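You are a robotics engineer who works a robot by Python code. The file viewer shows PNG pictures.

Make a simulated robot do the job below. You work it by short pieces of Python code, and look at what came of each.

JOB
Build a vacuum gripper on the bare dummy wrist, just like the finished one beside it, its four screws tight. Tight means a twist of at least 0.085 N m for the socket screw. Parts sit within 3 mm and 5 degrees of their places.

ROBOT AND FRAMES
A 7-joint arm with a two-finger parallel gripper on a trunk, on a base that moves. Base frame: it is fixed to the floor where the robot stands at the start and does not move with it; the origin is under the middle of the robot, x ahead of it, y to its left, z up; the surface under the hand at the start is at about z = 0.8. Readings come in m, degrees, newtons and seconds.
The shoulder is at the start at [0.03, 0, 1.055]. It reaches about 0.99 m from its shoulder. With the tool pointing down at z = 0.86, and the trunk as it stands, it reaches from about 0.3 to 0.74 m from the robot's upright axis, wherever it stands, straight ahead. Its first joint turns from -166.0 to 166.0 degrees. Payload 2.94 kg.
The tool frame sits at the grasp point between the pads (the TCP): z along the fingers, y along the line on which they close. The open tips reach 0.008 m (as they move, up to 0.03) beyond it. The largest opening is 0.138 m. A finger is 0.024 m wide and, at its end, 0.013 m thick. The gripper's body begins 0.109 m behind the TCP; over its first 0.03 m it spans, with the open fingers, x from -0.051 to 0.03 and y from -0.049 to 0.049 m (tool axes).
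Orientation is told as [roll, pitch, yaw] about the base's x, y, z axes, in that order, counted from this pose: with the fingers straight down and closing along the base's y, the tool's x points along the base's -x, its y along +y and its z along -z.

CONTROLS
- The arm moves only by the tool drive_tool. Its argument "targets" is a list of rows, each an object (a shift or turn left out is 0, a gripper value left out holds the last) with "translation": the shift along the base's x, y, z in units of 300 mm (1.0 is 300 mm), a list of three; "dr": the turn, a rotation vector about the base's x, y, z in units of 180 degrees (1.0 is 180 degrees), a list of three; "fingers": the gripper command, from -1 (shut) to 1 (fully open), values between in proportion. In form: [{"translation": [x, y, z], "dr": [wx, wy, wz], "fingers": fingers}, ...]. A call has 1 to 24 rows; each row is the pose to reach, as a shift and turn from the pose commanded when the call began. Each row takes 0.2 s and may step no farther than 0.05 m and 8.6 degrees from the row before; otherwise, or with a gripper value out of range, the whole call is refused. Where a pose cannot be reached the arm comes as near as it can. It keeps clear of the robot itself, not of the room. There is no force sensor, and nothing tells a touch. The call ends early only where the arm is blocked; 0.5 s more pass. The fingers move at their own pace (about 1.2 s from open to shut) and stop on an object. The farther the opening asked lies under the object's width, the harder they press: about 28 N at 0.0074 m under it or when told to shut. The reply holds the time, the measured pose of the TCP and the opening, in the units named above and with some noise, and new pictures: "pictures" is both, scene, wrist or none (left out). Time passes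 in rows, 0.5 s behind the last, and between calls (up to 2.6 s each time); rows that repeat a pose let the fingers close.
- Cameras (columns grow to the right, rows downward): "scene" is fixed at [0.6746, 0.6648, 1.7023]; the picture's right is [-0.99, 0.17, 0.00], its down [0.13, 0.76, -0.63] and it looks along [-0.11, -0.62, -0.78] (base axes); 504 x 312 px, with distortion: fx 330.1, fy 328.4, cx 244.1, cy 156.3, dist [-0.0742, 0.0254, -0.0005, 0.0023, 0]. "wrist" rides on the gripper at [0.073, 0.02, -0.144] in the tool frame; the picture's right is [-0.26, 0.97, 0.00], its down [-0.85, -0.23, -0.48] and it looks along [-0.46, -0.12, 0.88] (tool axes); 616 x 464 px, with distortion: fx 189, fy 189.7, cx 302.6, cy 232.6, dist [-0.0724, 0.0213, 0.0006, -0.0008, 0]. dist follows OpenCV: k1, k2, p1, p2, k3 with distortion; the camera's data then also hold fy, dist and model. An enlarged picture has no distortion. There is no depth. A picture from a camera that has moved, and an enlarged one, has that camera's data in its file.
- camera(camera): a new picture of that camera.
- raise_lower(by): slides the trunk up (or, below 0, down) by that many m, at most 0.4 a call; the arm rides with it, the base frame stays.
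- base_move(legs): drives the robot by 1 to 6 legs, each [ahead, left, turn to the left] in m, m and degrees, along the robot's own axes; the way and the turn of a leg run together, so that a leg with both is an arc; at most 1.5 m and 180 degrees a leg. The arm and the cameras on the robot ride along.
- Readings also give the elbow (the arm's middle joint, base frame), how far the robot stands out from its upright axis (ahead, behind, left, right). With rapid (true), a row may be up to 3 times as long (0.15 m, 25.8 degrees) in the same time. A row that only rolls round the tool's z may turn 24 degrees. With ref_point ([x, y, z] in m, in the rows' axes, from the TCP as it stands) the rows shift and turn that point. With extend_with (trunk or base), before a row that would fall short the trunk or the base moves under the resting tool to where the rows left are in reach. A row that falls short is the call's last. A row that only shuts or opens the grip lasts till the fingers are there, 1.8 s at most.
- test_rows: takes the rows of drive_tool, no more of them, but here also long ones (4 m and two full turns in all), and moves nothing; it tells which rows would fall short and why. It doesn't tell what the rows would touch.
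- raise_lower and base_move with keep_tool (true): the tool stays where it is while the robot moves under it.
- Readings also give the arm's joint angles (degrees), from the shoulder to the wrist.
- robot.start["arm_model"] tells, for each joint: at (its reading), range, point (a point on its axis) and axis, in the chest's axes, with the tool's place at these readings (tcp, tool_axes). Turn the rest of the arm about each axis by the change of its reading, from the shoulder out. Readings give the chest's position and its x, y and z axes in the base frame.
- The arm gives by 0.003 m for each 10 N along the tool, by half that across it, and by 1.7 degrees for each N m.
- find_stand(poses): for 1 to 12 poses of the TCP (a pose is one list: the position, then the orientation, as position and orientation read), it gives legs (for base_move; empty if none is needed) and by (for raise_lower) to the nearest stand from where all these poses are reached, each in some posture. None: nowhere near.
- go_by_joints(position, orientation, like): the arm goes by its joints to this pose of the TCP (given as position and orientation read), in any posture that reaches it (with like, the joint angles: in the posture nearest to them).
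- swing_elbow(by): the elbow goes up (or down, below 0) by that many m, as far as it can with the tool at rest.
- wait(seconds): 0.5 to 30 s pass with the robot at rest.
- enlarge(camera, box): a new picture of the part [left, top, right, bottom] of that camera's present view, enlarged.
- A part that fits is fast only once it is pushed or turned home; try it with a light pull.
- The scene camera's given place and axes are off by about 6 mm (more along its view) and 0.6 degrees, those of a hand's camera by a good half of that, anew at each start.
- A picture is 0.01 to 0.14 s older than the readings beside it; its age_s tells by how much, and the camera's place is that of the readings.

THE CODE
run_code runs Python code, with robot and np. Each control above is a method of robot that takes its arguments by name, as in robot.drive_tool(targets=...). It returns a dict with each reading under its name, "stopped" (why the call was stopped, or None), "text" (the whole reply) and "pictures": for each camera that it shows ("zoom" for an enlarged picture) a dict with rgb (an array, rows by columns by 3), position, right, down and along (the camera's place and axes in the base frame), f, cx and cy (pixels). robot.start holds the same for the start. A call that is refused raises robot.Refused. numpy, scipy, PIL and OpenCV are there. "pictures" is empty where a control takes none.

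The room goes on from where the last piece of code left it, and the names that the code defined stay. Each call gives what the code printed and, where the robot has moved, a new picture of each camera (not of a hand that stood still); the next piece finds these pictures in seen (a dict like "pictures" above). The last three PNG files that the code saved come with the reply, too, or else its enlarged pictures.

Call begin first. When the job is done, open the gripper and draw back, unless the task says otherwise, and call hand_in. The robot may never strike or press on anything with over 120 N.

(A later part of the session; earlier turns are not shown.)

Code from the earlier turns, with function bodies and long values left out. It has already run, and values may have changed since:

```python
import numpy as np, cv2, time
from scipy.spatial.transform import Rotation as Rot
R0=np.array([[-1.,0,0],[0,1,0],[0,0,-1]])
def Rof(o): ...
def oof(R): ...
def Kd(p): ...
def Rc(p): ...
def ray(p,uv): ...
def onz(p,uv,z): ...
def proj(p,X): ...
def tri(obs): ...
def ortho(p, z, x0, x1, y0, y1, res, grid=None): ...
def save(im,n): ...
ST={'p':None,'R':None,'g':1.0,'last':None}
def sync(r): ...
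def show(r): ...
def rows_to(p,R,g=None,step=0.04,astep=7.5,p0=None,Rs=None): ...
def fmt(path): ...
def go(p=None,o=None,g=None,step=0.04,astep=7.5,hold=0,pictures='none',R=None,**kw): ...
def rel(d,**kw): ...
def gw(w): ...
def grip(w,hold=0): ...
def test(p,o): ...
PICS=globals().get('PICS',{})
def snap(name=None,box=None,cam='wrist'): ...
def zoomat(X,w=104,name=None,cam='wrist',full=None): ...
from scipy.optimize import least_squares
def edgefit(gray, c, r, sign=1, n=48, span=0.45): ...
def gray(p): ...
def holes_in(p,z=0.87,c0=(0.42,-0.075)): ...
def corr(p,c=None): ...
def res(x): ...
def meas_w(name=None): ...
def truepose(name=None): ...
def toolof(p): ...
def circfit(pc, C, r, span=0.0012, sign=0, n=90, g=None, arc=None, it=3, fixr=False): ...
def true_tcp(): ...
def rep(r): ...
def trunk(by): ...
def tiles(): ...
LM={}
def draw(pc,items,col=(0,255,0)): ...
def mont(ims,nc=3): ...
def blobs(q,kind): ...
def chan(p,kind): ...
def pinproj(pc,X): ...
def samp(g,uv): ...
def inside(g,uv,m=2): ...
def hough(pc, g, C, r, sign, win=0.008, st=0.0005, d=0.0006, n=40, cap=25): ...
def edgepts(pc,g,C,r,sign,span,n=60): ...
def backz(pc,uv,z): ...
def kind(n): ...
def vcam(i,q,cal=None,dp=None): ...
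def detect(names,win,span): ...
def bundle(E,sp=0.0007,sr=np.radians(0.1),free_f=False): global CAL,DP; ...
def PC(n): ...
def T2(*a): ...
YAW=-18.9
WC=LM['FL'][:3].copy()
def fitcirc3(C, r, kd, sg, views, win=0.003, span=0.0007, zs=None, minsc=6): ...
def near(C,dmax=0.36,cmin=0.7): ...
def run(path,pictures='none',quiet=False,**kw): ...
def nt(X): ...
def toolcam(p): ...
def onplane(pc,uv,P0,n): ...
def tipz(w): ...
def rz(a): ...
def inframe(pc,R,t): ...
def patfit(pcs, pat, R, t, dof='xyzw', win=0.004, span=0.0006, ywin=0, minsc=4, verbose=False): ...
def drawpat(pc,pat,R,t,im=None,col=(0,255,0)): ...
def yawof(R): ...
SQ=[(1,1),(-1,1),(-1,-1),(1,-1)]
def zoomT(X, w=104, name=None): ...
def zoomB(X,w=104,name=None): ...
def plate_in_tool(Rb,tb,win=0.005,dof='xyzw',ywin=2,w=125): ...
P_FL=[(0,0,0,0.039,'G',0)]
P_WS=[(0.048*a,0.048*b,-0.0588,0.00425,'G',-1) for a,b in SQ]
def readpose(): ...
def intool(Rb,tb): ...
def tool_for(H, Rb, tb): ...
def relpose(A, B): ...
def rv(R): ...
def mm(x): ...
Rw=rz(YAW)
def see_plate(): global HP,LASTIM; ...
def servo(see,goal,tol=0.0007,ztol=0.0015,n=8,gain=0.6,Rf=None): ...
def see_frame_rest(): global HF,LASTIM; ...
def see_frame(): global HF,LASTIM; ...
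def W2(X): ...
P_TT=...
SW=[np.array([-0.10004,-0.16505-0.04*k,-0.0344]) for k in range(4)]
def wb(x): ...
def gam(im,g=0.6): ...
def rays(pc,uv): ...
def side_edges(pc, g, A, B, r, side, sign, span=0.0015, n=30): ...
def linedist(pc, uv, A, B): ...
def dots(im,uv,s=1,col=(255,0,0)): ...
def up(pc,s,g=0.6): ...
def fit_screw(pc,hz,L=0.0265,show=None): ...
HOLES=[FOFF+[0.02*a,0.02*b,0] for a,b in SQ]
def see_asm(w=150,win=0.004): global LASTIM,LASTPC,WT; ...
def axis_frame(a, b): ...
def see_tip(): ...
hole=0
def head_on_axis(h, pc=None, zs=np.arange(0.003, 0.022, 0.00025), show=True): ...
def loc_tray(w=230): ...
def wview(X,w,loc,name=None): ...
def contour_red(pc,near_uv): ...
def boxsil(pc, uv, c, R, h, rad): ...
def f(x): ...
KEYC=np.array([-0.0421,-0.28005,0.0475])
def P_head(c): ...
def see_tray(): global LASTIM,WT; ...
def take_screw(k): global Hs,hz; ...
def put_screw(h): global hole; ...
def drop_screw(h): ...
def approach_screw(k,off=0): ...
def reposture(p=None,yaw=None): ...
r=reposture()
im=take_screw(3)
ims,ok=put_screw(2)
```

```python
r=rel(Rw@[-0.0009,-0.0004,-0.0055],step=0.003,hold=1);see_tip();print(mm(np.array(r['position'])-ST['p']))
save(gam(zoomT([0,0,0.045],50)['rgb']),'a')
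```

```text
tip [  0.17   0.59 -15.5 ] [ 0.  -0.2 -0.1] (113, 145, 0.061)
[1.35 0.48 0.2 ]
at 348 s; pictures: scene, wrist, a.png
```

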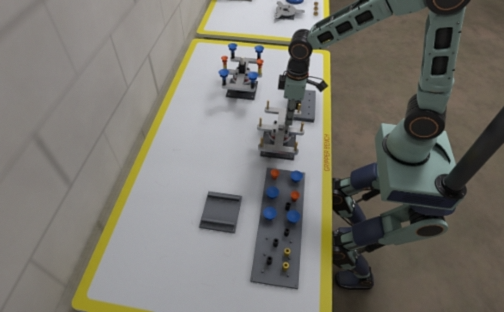

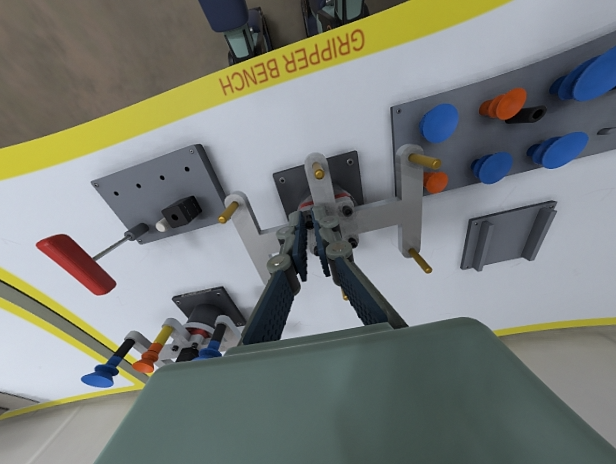

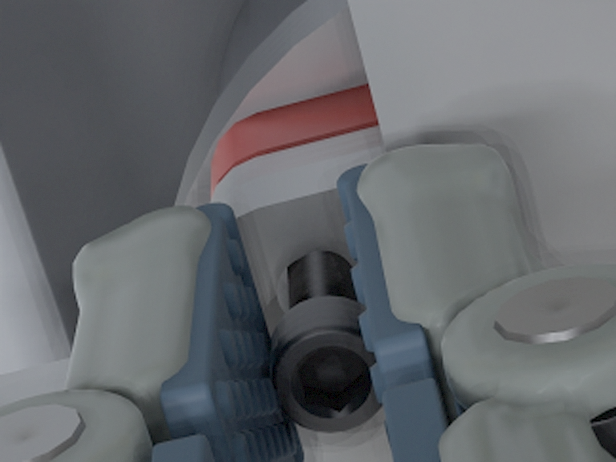

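```python
im=drop_screw(2)
P_STUD=[(x,y,0.022+0.038,0.0023,'Y',0) for x,y in [(0.055,0.09),(-0.055,0.09),(-0.055,-0.09),(0.055,-0.09),(0.07,0),(-0.07,0)]]
def survey(poses,w=150):
    out=[]
    for pp,yw in poses:
        go(wb(pp),[0,0,YAW+yw],g=gw(0.09),hold=1)
        R,t=intool(Rw,WC);pc=toolcam(zoomT(R@[0,0,-0.005]+t,175))
        R,t,info=patfit(pc,P_WS+P_FL,R,t,win=0.004,span=0.0005);print(info,mm(-R.T@t-np.array(pp)))
        p2=toolcam(zoomT(R@[0,0,0.03]+t,w))
        out.append((inframe(pc,R,t),inframe(p2,R,t)))
    return out
SV=survey([([0,0,0.08],0),([0.0,0,0.08],90),([0,0,0.08],-90),([0.0775,-0.0146,0.085],0)],w=90)
save(mont([gam(s[1]['rgb']) for s in SV],2),'a')
for h in range(4):
    print(h,fitcirc3(HOLES[h]+[0,0,0.0102],0.0031,'G',1,[s[1] for s in SV],win=0.001,span=0.0004,minsc=2),fitcirc3(HOLES[h]+[0,0,0.0098],0.0049,'G',1,[s[1] for s in SV],win=0.001,span=0.0004,minsc=2))
```

```text
head height 10.5 14.700364 (109, 131, 0.039)
(132, 154, 0.042) [-1.16 -1.17  0.72]
(138, 170, 0.059) [-0.65  0.1  -0.27]
(124, 152, 0.062) [-0.94 -1.17 -0.18]
(191, 206, 0.059) [ 0.25 -0.15 -0.13]
0 (array([20.01, 20.02, 32.04,  2.92]), 4, np.float64(0.116)) (array([20.03, 20.08, 32.4 ,  4.87]), 4, np.float64(0.075))
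1 (array([-19.92,  20.04,  33.1 ,   3.27]), 4, np.float64(0.066)) (array([-19.94,  20.04,  32.49,   4.87]), 4, np.float64(0.054))
2 (array([-19.92, -19.89,  33.1 ,   3.26]), 4, np.float64(0.054)) (array([-19.95, -19.91,  32.55,   4.85]), 4, np.float64(0.043))
3 (array([ 20.04, -19.9 ,  33.06,   3.26]), 4, np.float64(0.074)) (array([ 20.02, -19.88,  32.36,   4.89]), 4, np.float64(0.07))
at 363 s; pictures: scene, wrist, a.png
```

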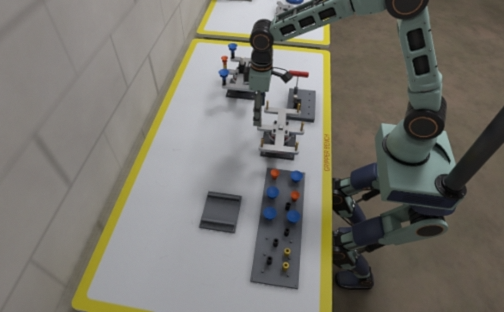

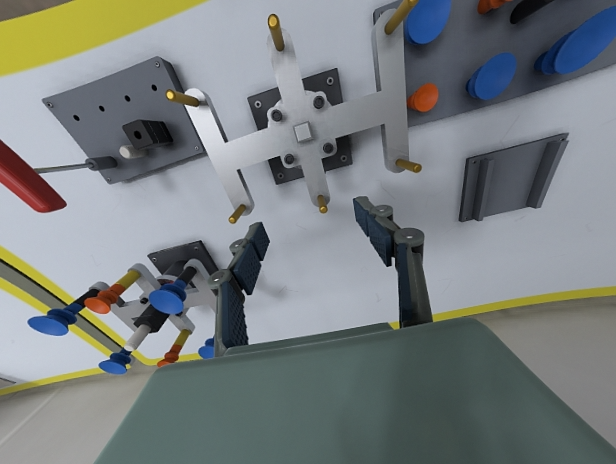

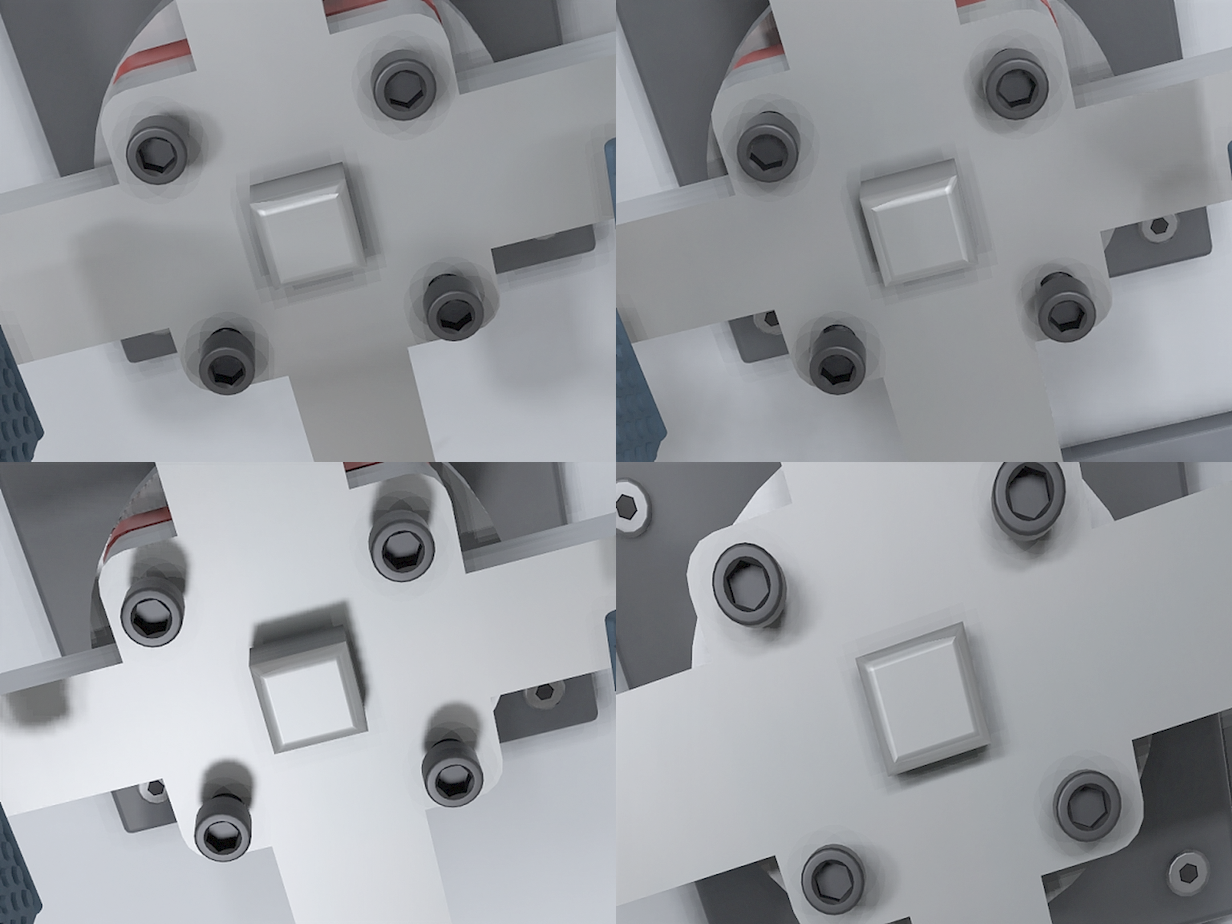

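```python
AX=[np.array([0.02*a+0.00004,0.02*b+0.00007,0]) for a,b in SQ]
def hexangle(q,C,z,show=False):
    # angle (wrist frame) of a corner of the hex socket; q in the wrist frame
    g=chan(q,'G');best=[]
    s=np.linspace(-0.3,0.3,7)
    for af in (0.0025,0.0026,0.0027):
      for zz in (z-0.0004,z-0.0008,z-0.0012):
        for th in np.arange(0,60,1.0):
            sc=0
            for k in range(6):
                a=np.radians(th+30+60*k);nrm=np.array([np.cos(a),np.sin(a),0]);tg=np.array([-nrm[1],nrm[0],0])
                P=np.r_[C[:2],zz]+nrm*af+s[:,None]*tg*af*1.155
                sc+=np.clip(samp(g,pinproj(q,P+nrm*0.00018))-samp(g,pinproj(q,P-nrm*0.00018)),-20,20).mean()
            best.append((sc,th,af,zz))
    return max(best)
ims=[]
for h in range(4):
    for v in (3,2):
        q=inframe(SV[v][1],np.eye(3),AX[h]);ims.append(gam(ortho(q,0.0325,-0.006,0.006,-0.006,0.006,0.00004)))
        print(h,v,hexangle(SV[v][1],AX[h],0.0331))
save(np.vstack([np.hstack(ims[0::2]),np.hstack(ims[1::2])]),'a')
go(wb([0.02,-0.08,0.12]),[0,0,YAW])
go(wb([-0.042,-0.19,0.09]),[0,0,YAW-90],g=gw(0.1))
Rk=rz(YAW-90)@Rot.from_euler('y',-25,degrees=True).as_matrix()@R0
r=go(wb([-0.042,-0.205,0.075]),R=Rk,hold=1);show(r)
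l=loc_tray() if False else intool(Rw,WC)
k1=wview([-0.042,-0.28,0.005],70,l,'keyside');save(up(k1,1.5)['rgb'],'b')
```

```text
0 3 (np.float32(51.8453), np.float64(59.0), 0.0027, 0.032299999999999995)
0 2 (np.float32(85.615814), np.float64(59.0), 0.0027, 0.0319)
1 3 (np.float32(12.835073), np.float64(3.0), 0.0027, 0.0319)
1 2 (np.float32(78.07079), np.float64(5.0), 0.0027, 0.0319)
2 3 (np.float32(16.92755), np.float64(7.0), 0.0025, 0.0327)
2 2 (np.float32(113.184814), np.float64(58.0), 0.0027, 0.0319)
3 3 (np.float32(12.125816), np.float64(1.0), 0.0025, 0.0327)
3 2 (np.float32(105.50103), np.float64(10.0), 0.0027, 0.0319)
pos [ 0.3126 -0.2617  0.9436] ori [0.1, -24.9, -109.3] open 0.1003 q [9.4, 11.6, -10.5, 120.6, -31.5, 43.6, 92.5] stop None
at 368 s; pictures: scene, wrist, a.png, b.png
```

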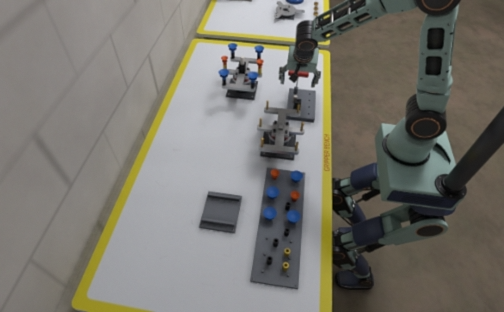

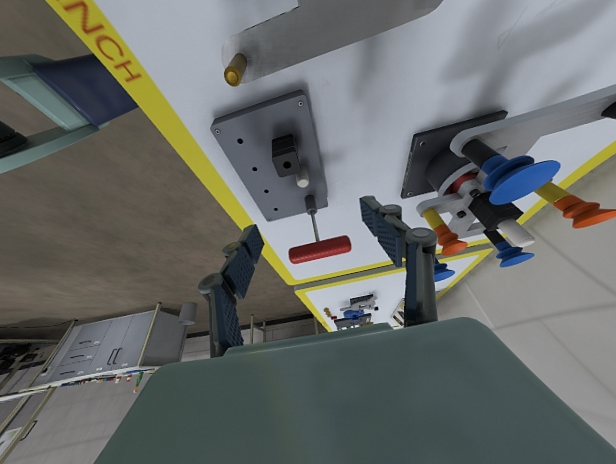

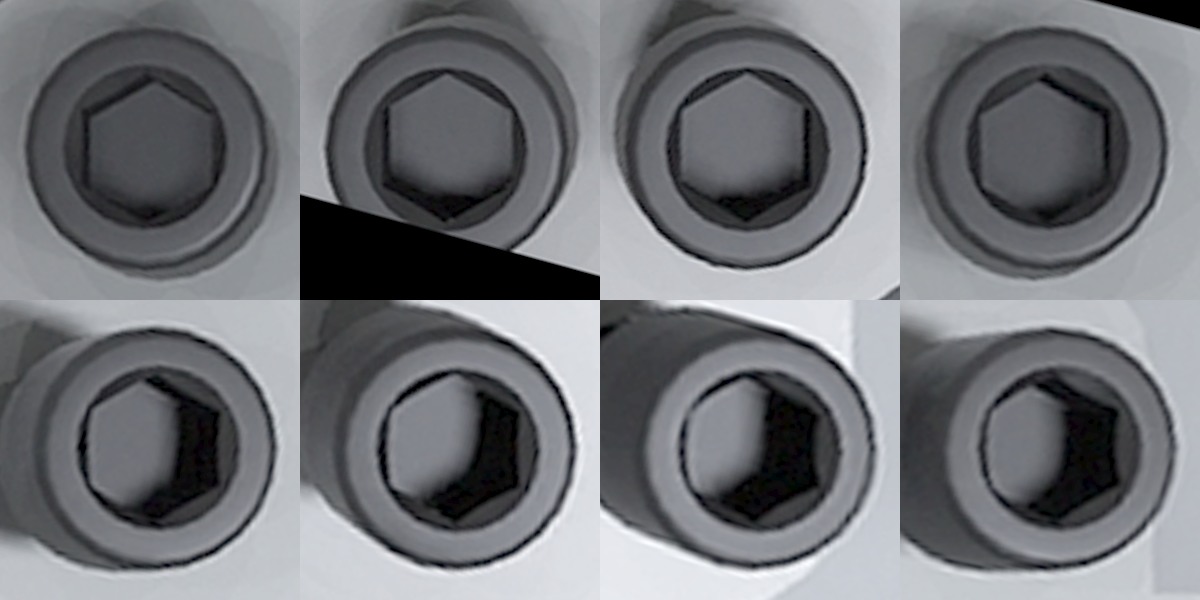

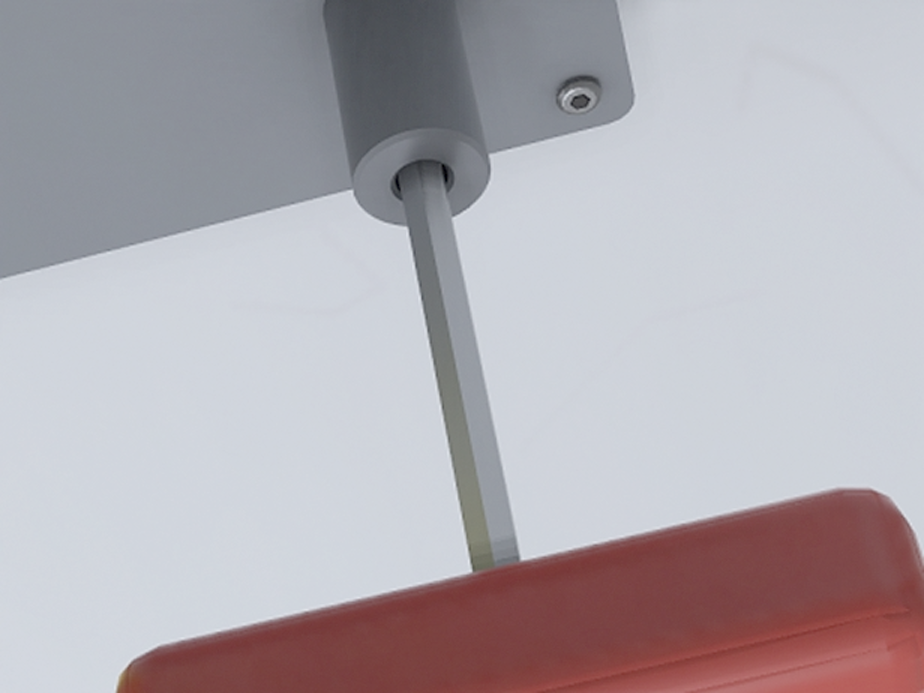

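```python
go(wb([-0.042,-0.21,0.125]),[0,0,YAW-90],g=gw(0.096))
r=go(wb(KEYC+[0,0,0.06]),hold=1);show(r)
def see_tray2():
    global LASTIM,WT
    R,t=intool(Rw,WC);c=np.array([-0.07,-0.22,-0.045])
    p=zoomT(R@c+t,200);pc=toolcam(p)
    pat=P_TT+[(SW[k][0],SW[k][1],-0.0495,0.0033,'G',1) for k in range(4)]
    pat=[(q[0]-c[0],q[1]-c[1],q[2]-c[2],*q[3:]) for q in pat]
    R,t2,info=patfit(pc,pat,R,t+R@c,win=0.004,span=0.0005);LASTIM=gam(drawpat(pc,pat,R,t2));t=t2-R@c
    WT=(R,t);tr=-R.T@t;print('tcp in wrist frame',mm(tr),round(yawof(R.T@R0.T),2),info);return R.T,tr
print(servo(see_tray2,KEYC+[0,0,0.05],tol=0.002,ztol=0.004))
print(servo(see_tray2,KEYC+[0,0,0.017],tol=0.0005,ztol=0.0012,n=12,gain=0.4));save(LASTIM,'a')
```

```text
pos [ 0.2879 -0.3322  0.9755] ori [0.0, 0.0, -108.9] open 0.0962 q [31.8, 21.0, -11.1, 96.7, 4.4, 62.7, 45.4] stop None
tcp in wrist frame [ -41.42 -281.63  106.56] -90.03 (320, 347, 0.06)
tcp in wrist frame [ -43.08 -278.61   97.59] -90.04 (341, 362, 0.042)
True
tcp in wrist frame [ -43.09 -278.62   97.6 ] -90.04 (340, 362, 0.042)
tcp in wrist frame [ -42.77 -280.56   65.02] -90.01 (303, 336, 0.04)
tcp in wrist frame [ -41.49 -281.52   65.4 ] -90.01 (315, 349, 0.04)
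tcp in wrist frame [ -41.64 -280.88   64.6 ] -90.0 (309, 335, 0.04)
tcp in wrist frame [ -41.93 -280.02   64.57] -90.01 (308, 336, 0.04)
True
at 374 s; pictures: scene, wrist, a.png
```

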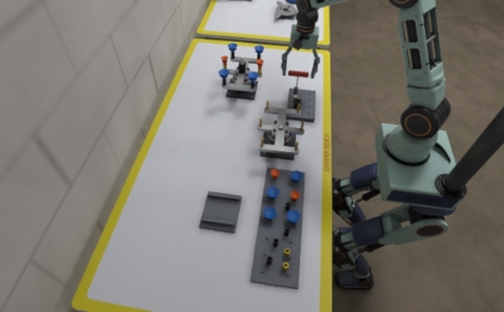

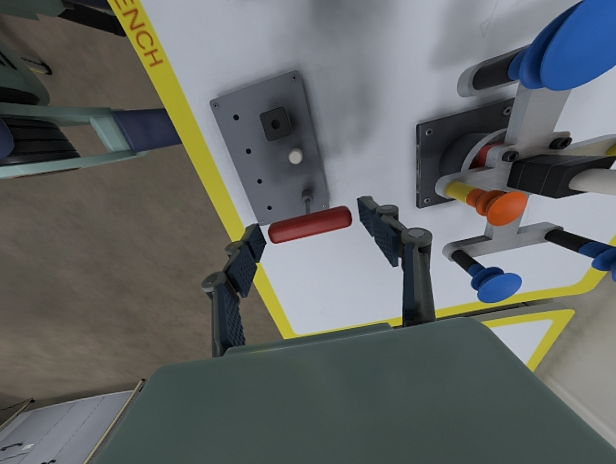

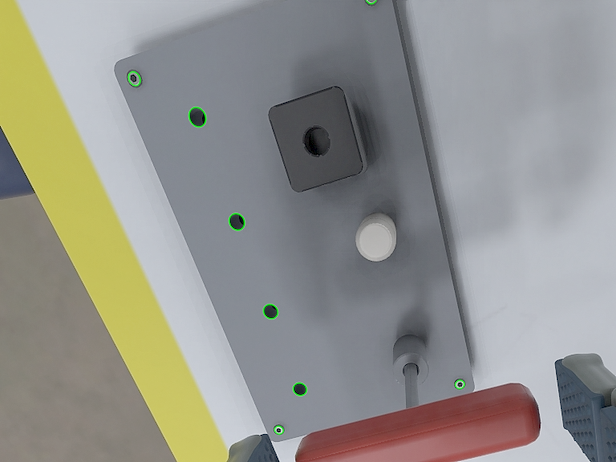

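```python
BOXK=[240,150,380,255]
k0=snap('k0',BOXK)
r=go(g=-1,hold=3);show(r);see_tray2();KG=dict(p=ST['p'].copy(),WT=WT)
k1=snap('k1',BOXK)
r=rel([0,0,0.012],step=0.003,hold=1);show(r);see_tray2()
k2=snap('k2',BOXK)
save(mont([gam(k['rgb'],0.8) for k in (k0,k1,k2)]+[np.stack([gray(k1),gray(k2),gray(k2)],-1)],2),'a')
```

```text
pos [ 0.2888 -0.3313  0.9338] ori [0.0, -0.2, -108.9] open 0.0799 q [33.6, 23.4, -8.7, 100.5, 4.0, 56.3, 45.8] stop None
tcp in wrist frame [ -41.9  -279.77   64.75] -90.01 (273, 288, 0.04)
pos [ 0.2892 -0.3316  0.9472] ori [-0.1, -0.2, -108.9] open 0.0799 q [33.3, 22.6, -8.9, 99.4, 3.7, 58.2, 46.1] stop None
tcp in wrist frame [ -41.72 -279.75   77.56] -89.96 (343, 360, 0.042)
at 377 s; pictures: scene, wrist, a.png
```

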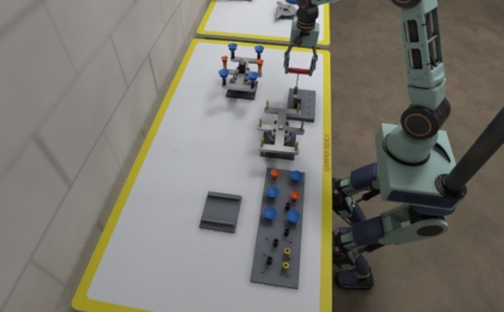

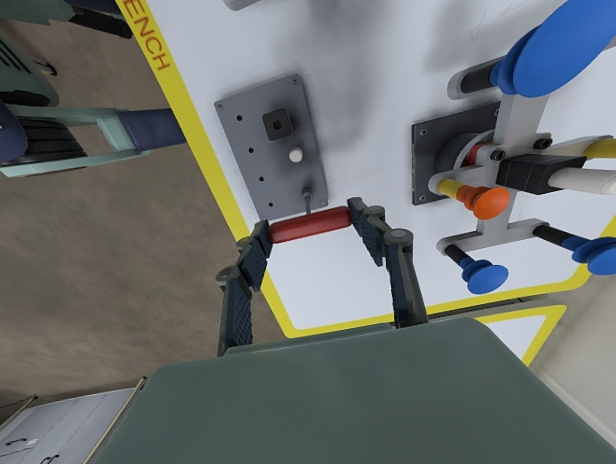

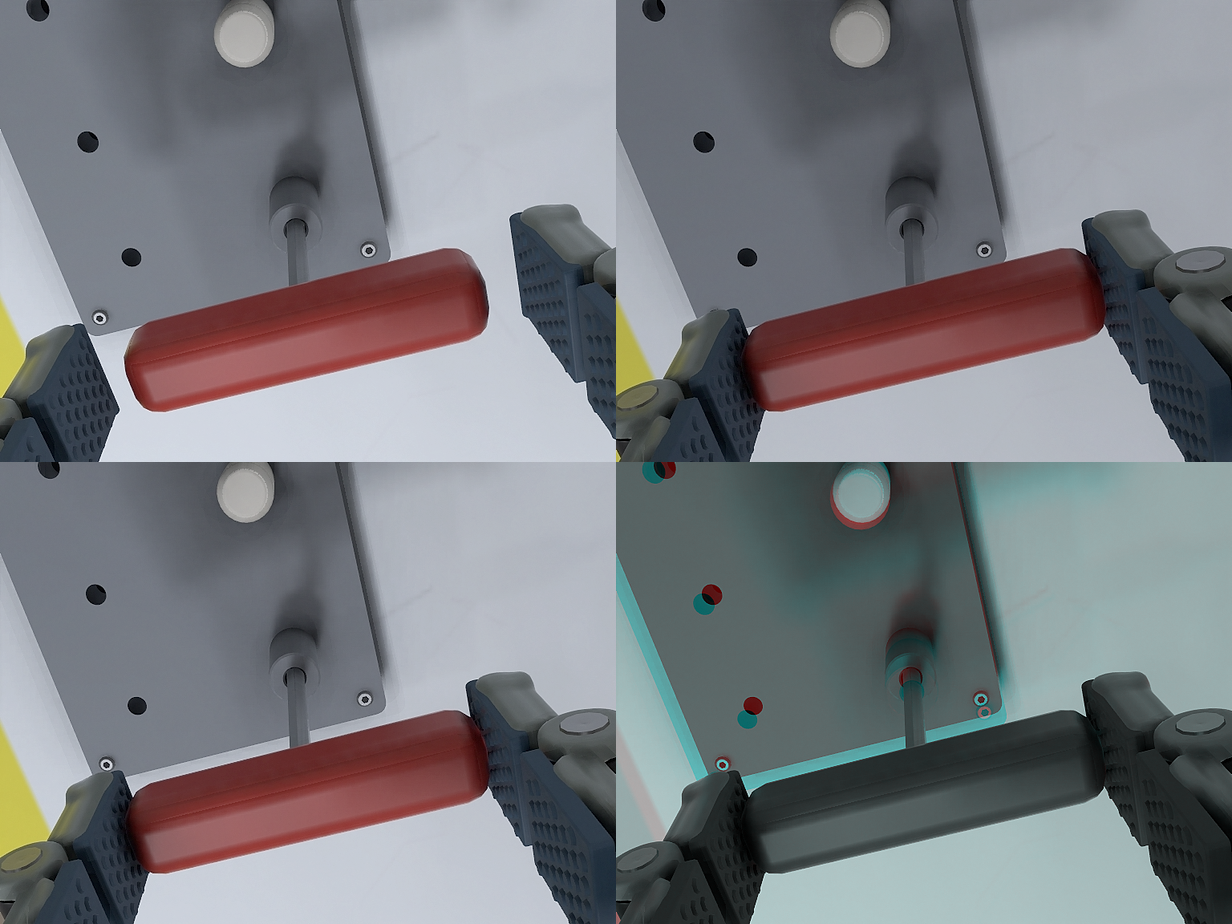

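```python
ims=[]
for i in range(3):
    r=rel([0,0,0.013],step=0.004,hold=1);see_tray2()
    p=zoomT([0,0,0.10],36);ims.append(gam(p['rgb']))
    ps=zoomat(wb([-0.042,-0.28,-0.01]),30,cam='scene');ims.append(gam(ps['rgb'],0.7))
save(mont(ims[0::2]+ims[1::2],3),'a')
```

```text
tcp in wrist frame [ -42.52 -279.36   89.36] -90.01 (356, 379, 0.04)
tcp in wrist frame [ -42.51 -279.54  104.11] -90.04 (352, 376, 0.041)
tcp in wrist frame [ -41.42 -279.18  115.37] -90.04 (361, 384, 0.04)
at 381 s; pictures: scene, wrist, a.png
```

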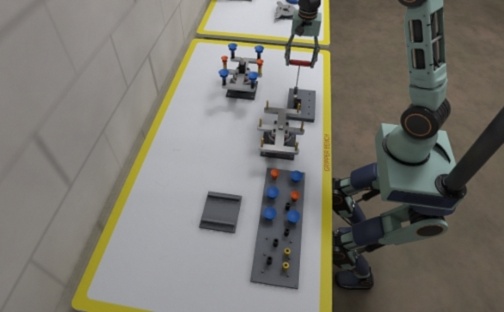

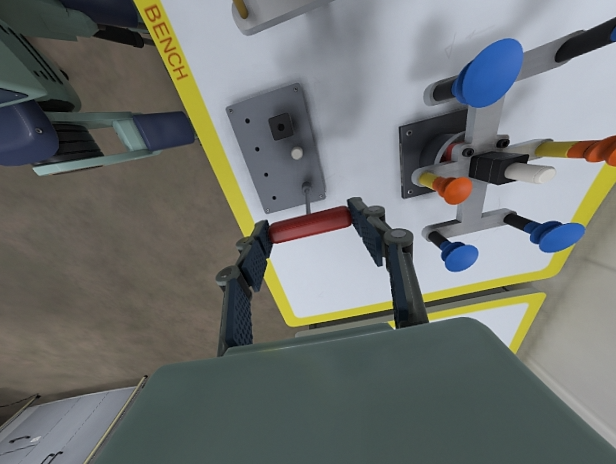

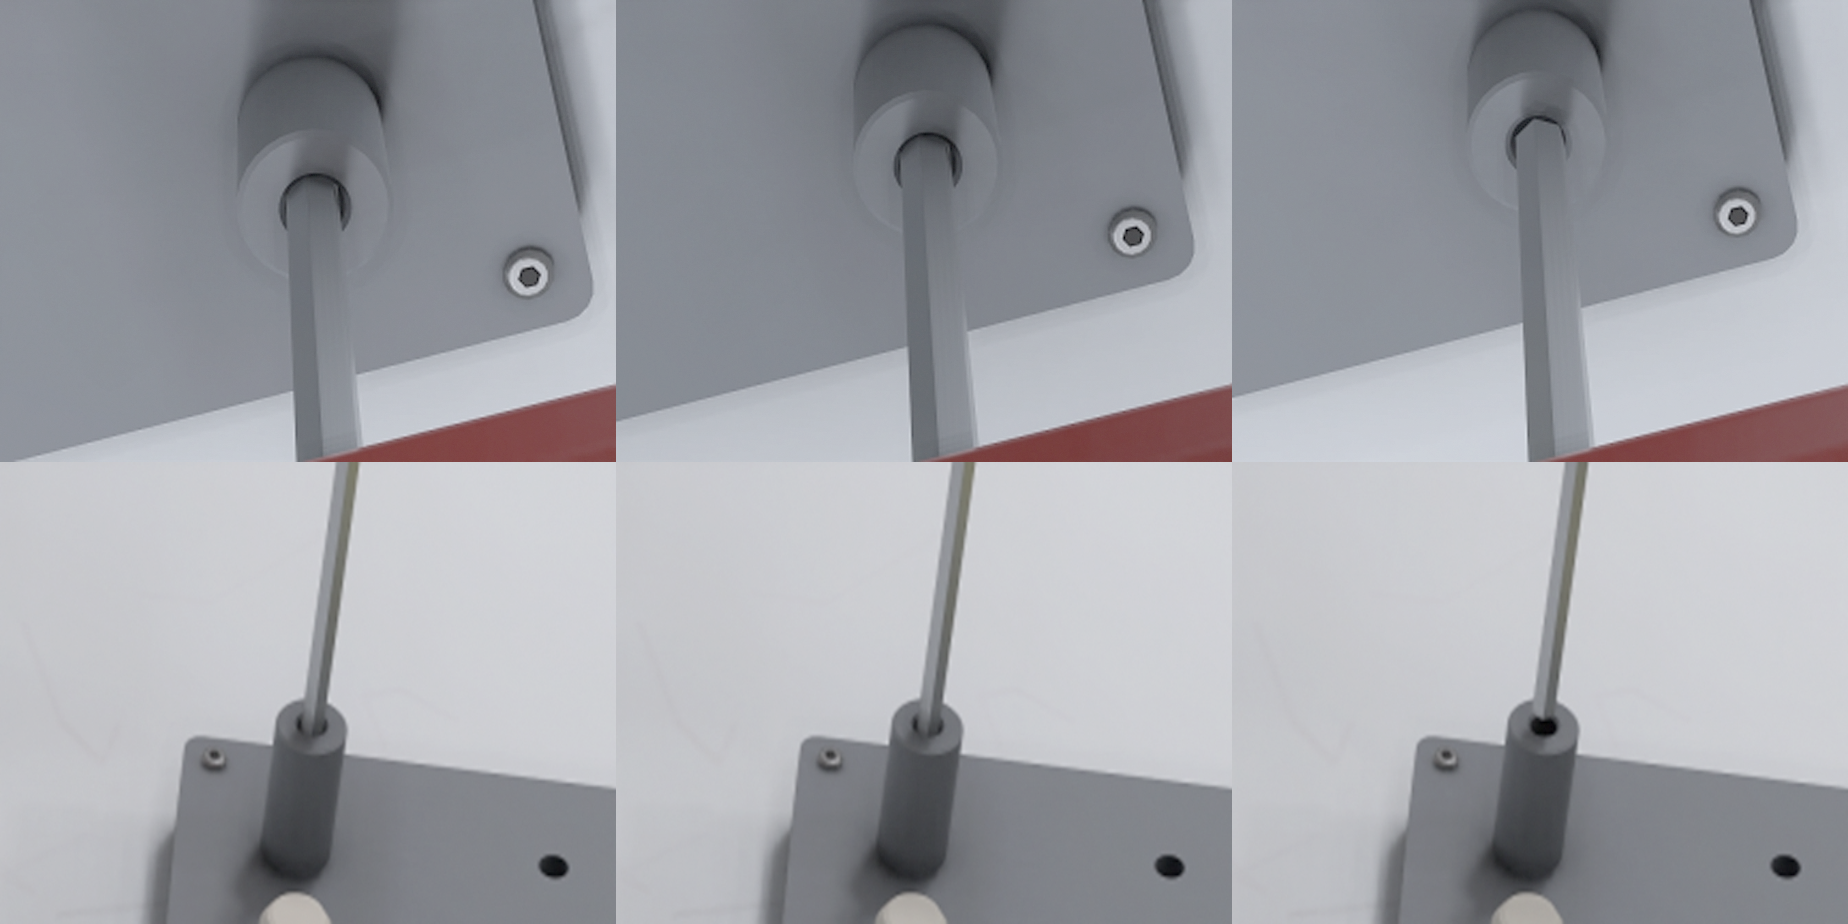

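```python
r=go(wb([-0.042,-0.28,0.225]),step=0.02)
r=go(wb([0.03,-0.045,0.225]),[0,0,YAW],step=0.025,astep=6,hold=1);show(r)
p=zoomT([0,0,0.105],36,'ktip');save(up(p,2)['rgb'],'a')
SF=snap(None,None,'scene')
# scene camera calibration from landmarks
pats=[(np.array([0,0,-0.03]),60),(np.array([-0.07,-0.22,-0.045]),70),(np.array([-0.03,0.25,-0.03]),90),(np.array([0.18,-0.29,0.08]),75)]
SZ=[zoomat(wb(c),w,cam='scene',full=SF) for c,w in pats]
ALLP=P_WS+P_TT+[(SW[k][0],SW[k][1],-0.0495,0.0033,'G',1) for k in range(4)]+[(*(Rw.T@(LM[n][:3]-WC)),LM[n][3],*kind(n)) for n in LM if n[0] in 'BOM']
save(mont([drawpat(q,ALLP,Rw,WC) for q in SZ],2),'b')
```

```text
pos [ 0.4312 -0.1328  1.0952] ori [-0.1, -0.1, -18.7] open 0.0799 q [18.2, 9.7, 9.2, 92.0, -1.7, 78.4, -9.3] stop None
at 386 s; pictures: scene, wrist, a.png, b.png
```

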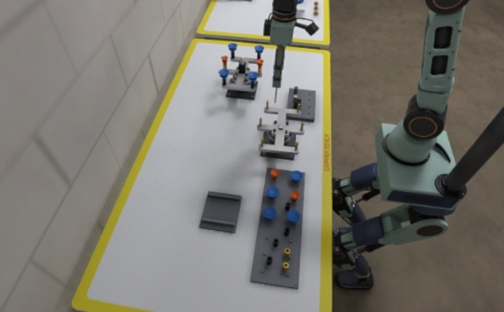

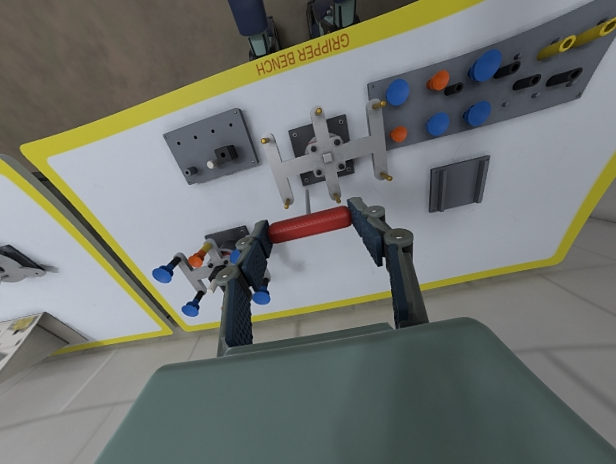

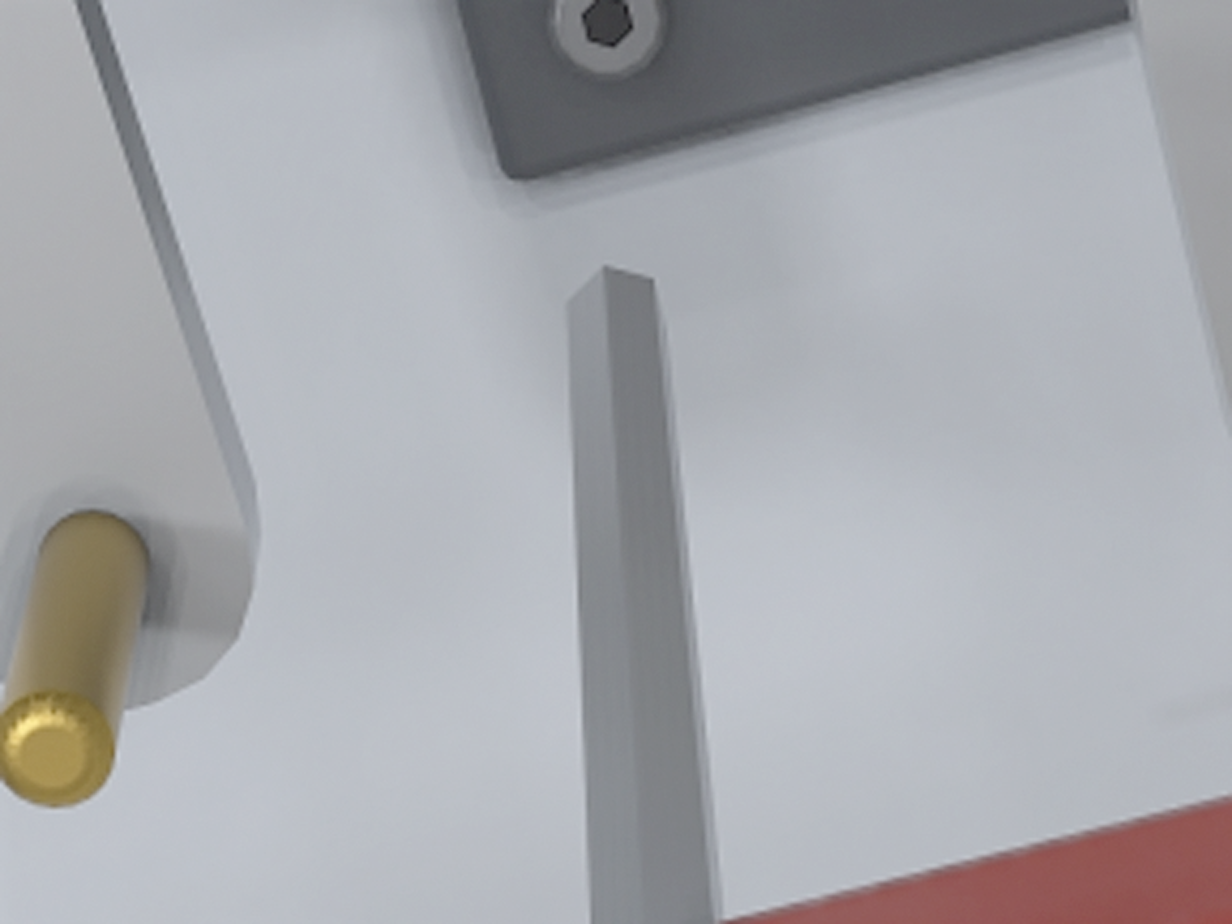

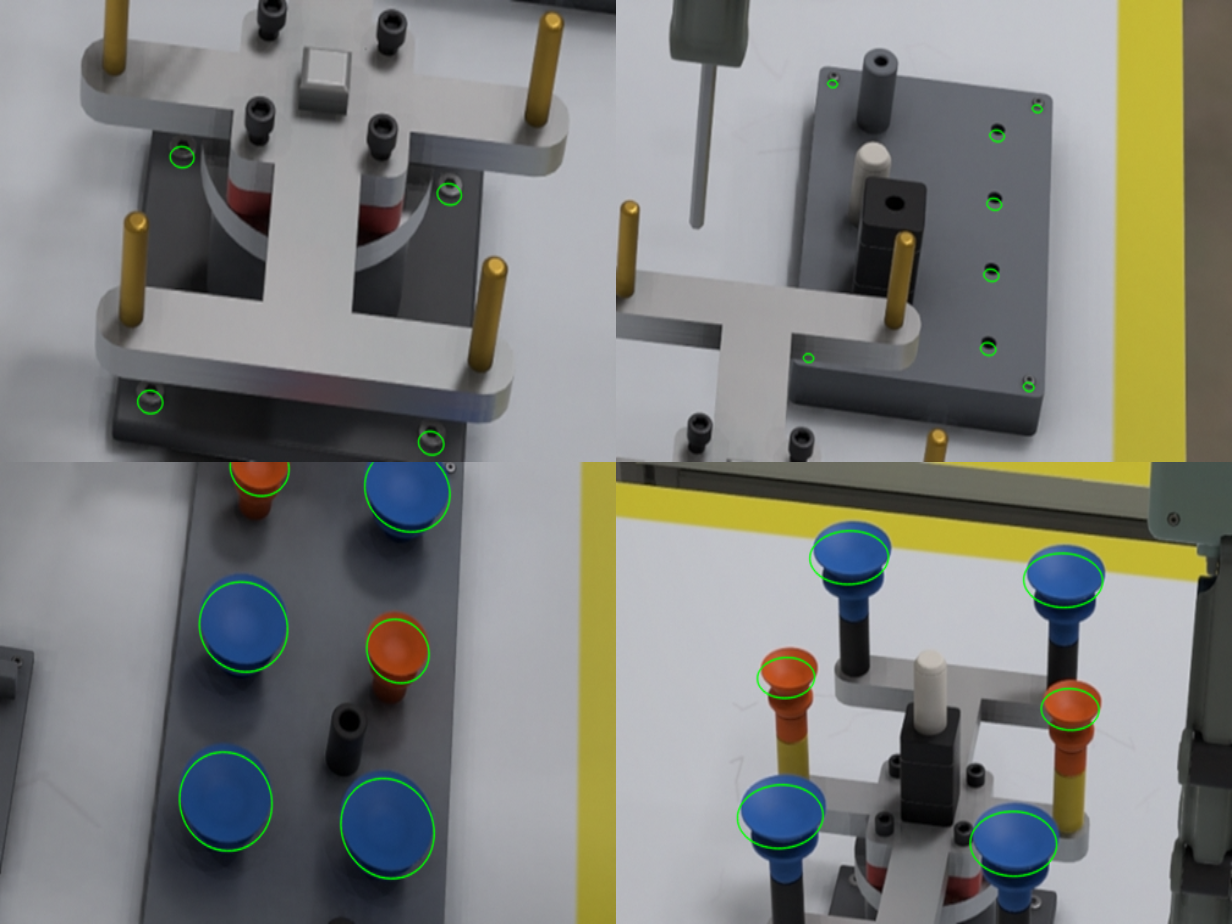

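```python
PP=[q for q in ALLP if q[3]>0.003]
Rs_,ts_,info=patfit(SZ,PP,Rw,WC,dof='xyz',win=0.008,span=0.0015);print(info)
Rs_,ts_,info=patfit(SZ,PP,Rs_,ts_,dof='xyzuvw',win=0,span=0.0015);print(info)
Rs_,ts_,info=patfit(SZ,PP,Rs_,ts_,dof='xyzuvw',win=0,span=0.001);print(info,mm(ts_-WC),rv(Rw.T@Rs_))
SCN=(Rs_,ts_)
def sview(X,w=30):
    return inframe(zoomat(SCN[0]@np.array(X)+SCN[1],w,cam='scene',full=SF),*SCN)
save(mont([drawpat(q,ALLP+[(*AX[h][:2],0.0331,0.0032) for h in range(4)],*SCN) for q in SZ],2),'b')
KT=np.array([0,0,0.132])
def see_asm(w=150,win=0.004):
    global LASTIM,WT,LASTPC
    R,t=intool(Rw,WC)
    p=zoomT(R@[0,0,-0.02]+t,w);pc=toolcam(p);LASTPC=pc
    pat=P_WS+P_FL+[(*AX[h][:2],HZ[h]-0.0006,0.00487,'G',1) for h in range(4)]
    R,t,info=patfit(pc,pat,R,t,win=win,span=0.0005);LASTIM=gam(drawpat(pc,pat,R,t),0.8);WT=(R,t)
    return R,t,info
HZ=[0.0331]*4
go(wb(AX[0]+[0,0,0.225]));r=go(wb(AX[0]+[0,0,0.0331+0.132+0.012]),step=0.015,hold=1)
R,t,info=see_asm(120);print(info,mm(R.T@(KT-t)))
q=sview(AX[0]+[0,0,0.045],20);KS=(q,R,t)
im=drawpat(up(q,2,0.7),[(*AX[h][:2],0.0331,0.0032) for h in range(4)],np.eye(3),np.zeros(3));save(im,'a')
p=zoomT([0,0,0.125],26,'ktip2');save(np.hstack([LASTIM[:462],gam(p['rgb'])[:462]]),'c')
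```

```text
(502, 1151, 0.18)
(1022, 1567, 0.116)
(979, 1497, 0.081) [-1.38 -3.75 -0.08] [-0.1933 -0.2526 -0.0649]
(296, 346, 0.06) [20.35 19.66 43.14]
at 388 s; pictures: scene, wrist, b.png, a.png, c.png
```

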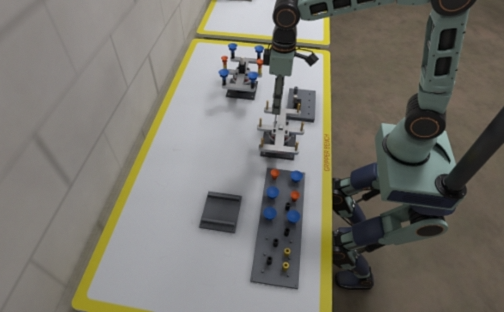

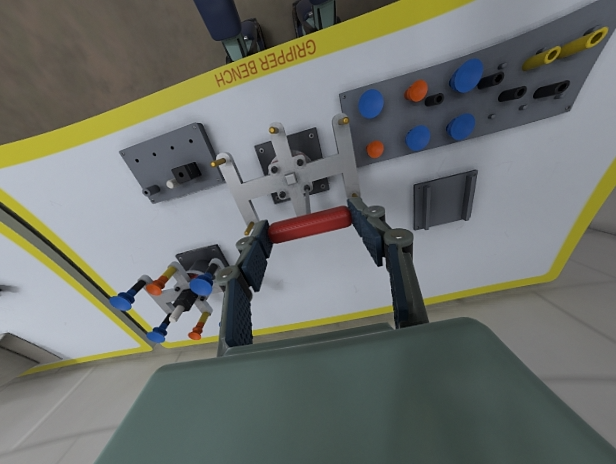

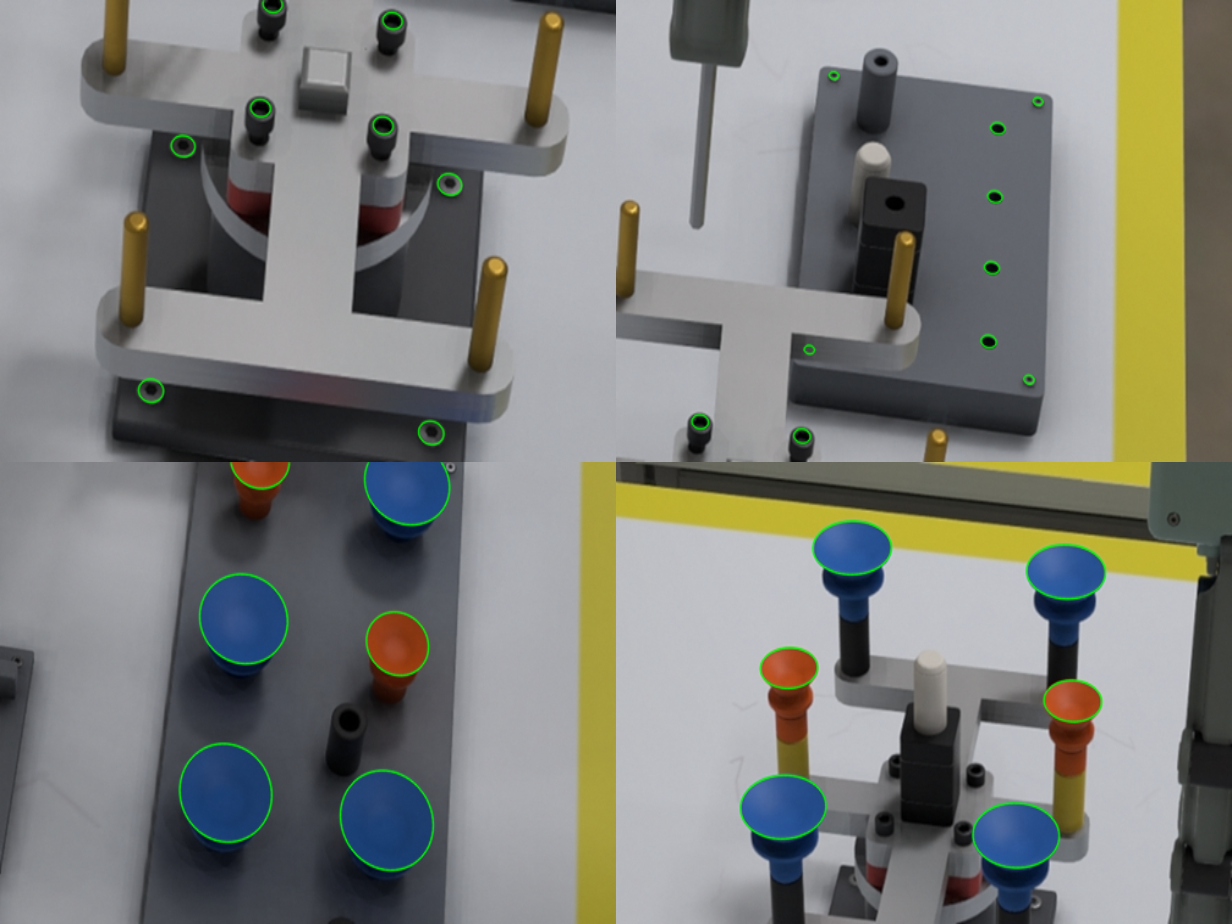

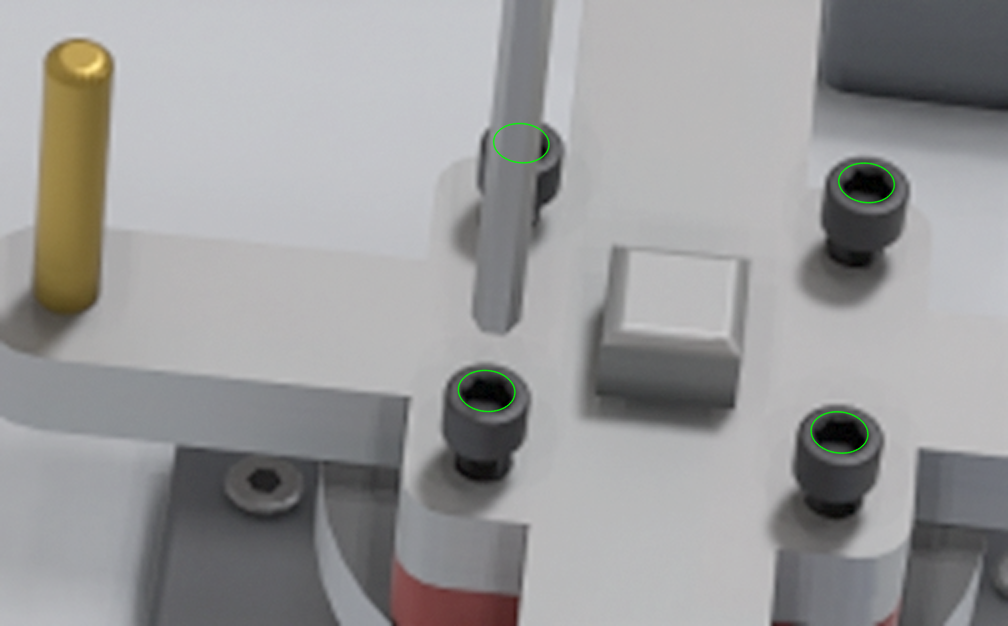

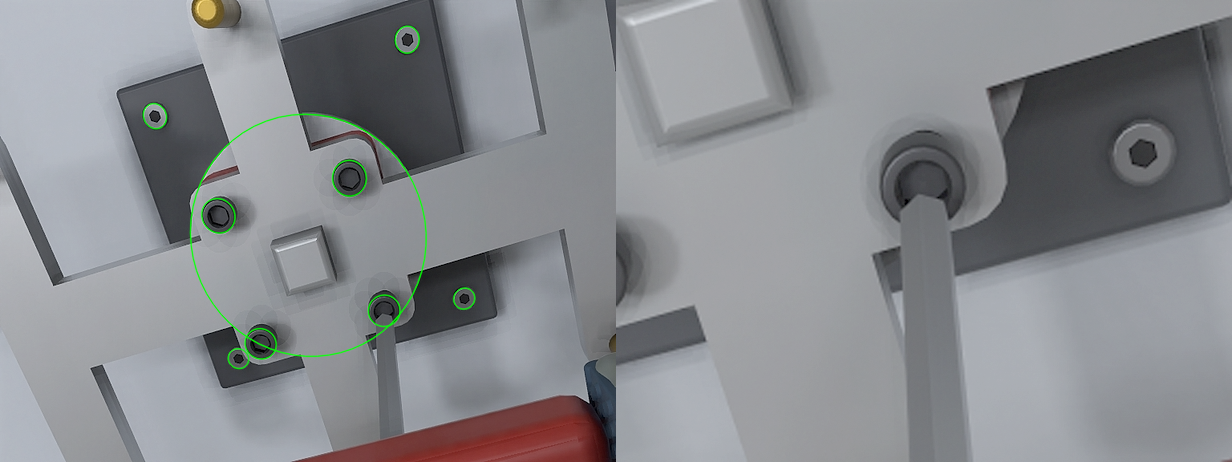

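```python
pw=toolcam(PICS['ktip']);q,R,t=KS
def h2(uv): return (np.array(uv,float)+.5)/2-.5
def hexpts(c,ph,r): return np.array([[c[0]+r*np.cos(ph+k*np.pi/3),c[1]+r*np.sin(ph+k*np.pi/3),c[2]] for k in range(6)])
ow=h2([(605,266),(654,278),(568,303)]);os_=h2([(522,318),(510,333),(486,333),(473,315)])
def f(x):
    P=hexpts(x[:3],x[3],x[4]);a=pinproj(pw,P[[0,1,5]])-ow;b=pinproj(q,(P[[0,1,2,3]]-t)@R)-os_
    return np.r_[a.ravel(),b.ravel()*2]
s=least_squares(f,[0,0,0.132,0,0.00289],x_scale=[1e-3,1e-3,1e-3,0.1,1e-3]);print(mm(s.x[:3]),np.degrees(s.x[3]),mm(s.x[4]),np.round(s.fun,1))
pc=toolcam(snap('kh',BOXK));uv=contour_red(pc,pinproj(pc,np.array([0,0,0.017])))
P=backz(pc,uv,0.017);uv=uv[np.abs(P[:,1])<0.03]
def f2(x): return boxsil(pc,uv,np.array([x[0],0,x[1]]),rz(90+x[2]),np.array([0.04,0.009,0.01]),0.006)*1e3
s2=least_squares(f2,[0,0.017,0],x_scale=[1e-3,1e-3,1],loss='cauchy',f_scale=0.1);print(s2.x,np.median(np.abs(s2.fun)))
```

```text
[  0.51   0.74 129.62] -6.655239393843951 2.69 [-1.  -1.9 -0.9 -4.3  1.9 -1.  -2.2 -0.9 -1.8 -1.3 -1.8 -2.1 -1.1  0.6]
[-0.0022  0.0212  0.0149] 0.020145164571055627
at 388 s; pictures: 1006_zoom.png
```

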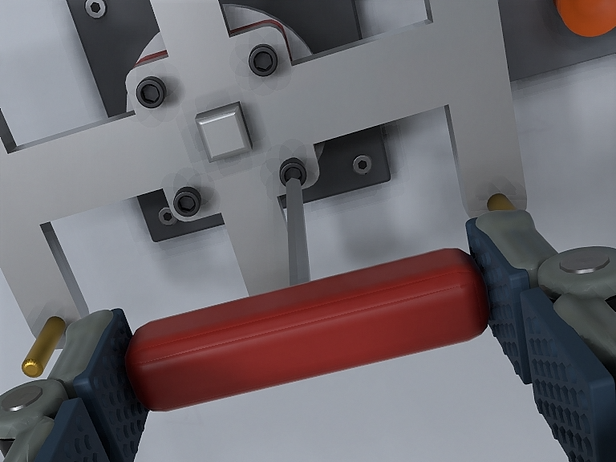

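```python
KT=np.array([0.0005,0.00074,0.1296])
def Ryaw(y): return rz(YAW+y)@R0
KS_=dict(y=0.0)
def tipcmd(): return Rw.T@(ST['p']+ST['R']@KT-WC)
def turn_to(y,dz=0.0,astep=8.0,hold=0):
    # roll about the key's tip from KS_['y'] to y, sinking by dz
    y0=KS_['y'];n=int(max(1,np.ceil(abs(y-y0)/astep)));T=ST['p']+ST['R']@KT;Rb=ST['R'];path=[]
    for i in range(1,n+1):
        R=rz((y-y0)*i/n)@Rb;path.append((T+[0,0,dz*i/n]-R@KT,R,None))
    r=run(path+[path[-1]]*hold);KS_['y']=y;return r
def see_key(quiet=False):
    R,t,info=see_asm(125);tip=R.T@(KT-t);y=yawof(R.T@R0.T);y=(y-KS_['y']+180)%360-180
    KS_.update(tip=tip,lag=y)
    if not quiet: print('tip',mm(tip-AX[hole]-[0,0,HZ[hole]]),'cmd',mm(tipcmd()-AX[hole]-[0,0,HZ[hole]]),'yaw',round(KS_['y'],1),'lag',round(y,2),info)
    return R.T,tip
def keypic():
    pc=toolcam(zoomT(KT-[0,0,0.002],30));im=gam(pc['rgb'],0.55).copy()
    P=hexpts(KT,0,0.00289);cv2.polylines(im,[np.round(pinproj(pc,P[[5,0,1]])*16).astype(np.int32)],False,(0,255,0),1,cv2.LINE_AA,4)
    return im
def scenepic(h=None):
    h=hole if h is None else h
    return cv2.resize(gam(sview(AX[h]+[0,0,0.032],20)['rgb'],0.65),(746,462),interpolation=cv2.INTER_CUBIC)[:,65:681]
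hole=0
turn_to(120,hold=1);show(ST['last'])
print(servo(see_key,AX[0]+[0,0,HZ[0]+0.0018],tol=0.0004,ztol=0.0009,n=14,gain=0.4))
ims=[keypic(),scenepic()]
r=rel([0,0,-0.005],step=0.0025,hold=1);see_key()
ims+=[keypic(),scenepic()];save(mont(ims,2),'a')
```

```text
pos [ 0.4431 -0.0683  1.046 ] ori [0.2, -0.2, 101.0] open 0.0799 q [20.7, 9.1, 21.0, 101.4, -3.4, 70.4, -119.1] stop None
tip [-1.81 -0.7  13.87] cmd [-0.5   0.74 14.4 ] yaw 120 lag -0.1 (299, 334, 0.041)
tip [1.08 0.99 1.99] cmd [1.31 1.44 2.33] yaw 120 lag 0.05 (295, 332, 0.041)
tip [1.03 0.04 2.76] cmd [0.88 1.05 2.25] yaw 120 lag 0.06 (290, 323, 0.058)
tip [ 0.19 -0.18  1.78] cmd [0.47 1.03 1.86] yaw 120 lag 0.04 (297, 328, 0.04)
True
tip [ 0.03 -0.33 -2.17] cmd [ 0.47  1.03 -3.14] yaw 120 lag -0.01 (281, 330, 0.061)
at 394 s; pictures: scene, wrist, a.png
```

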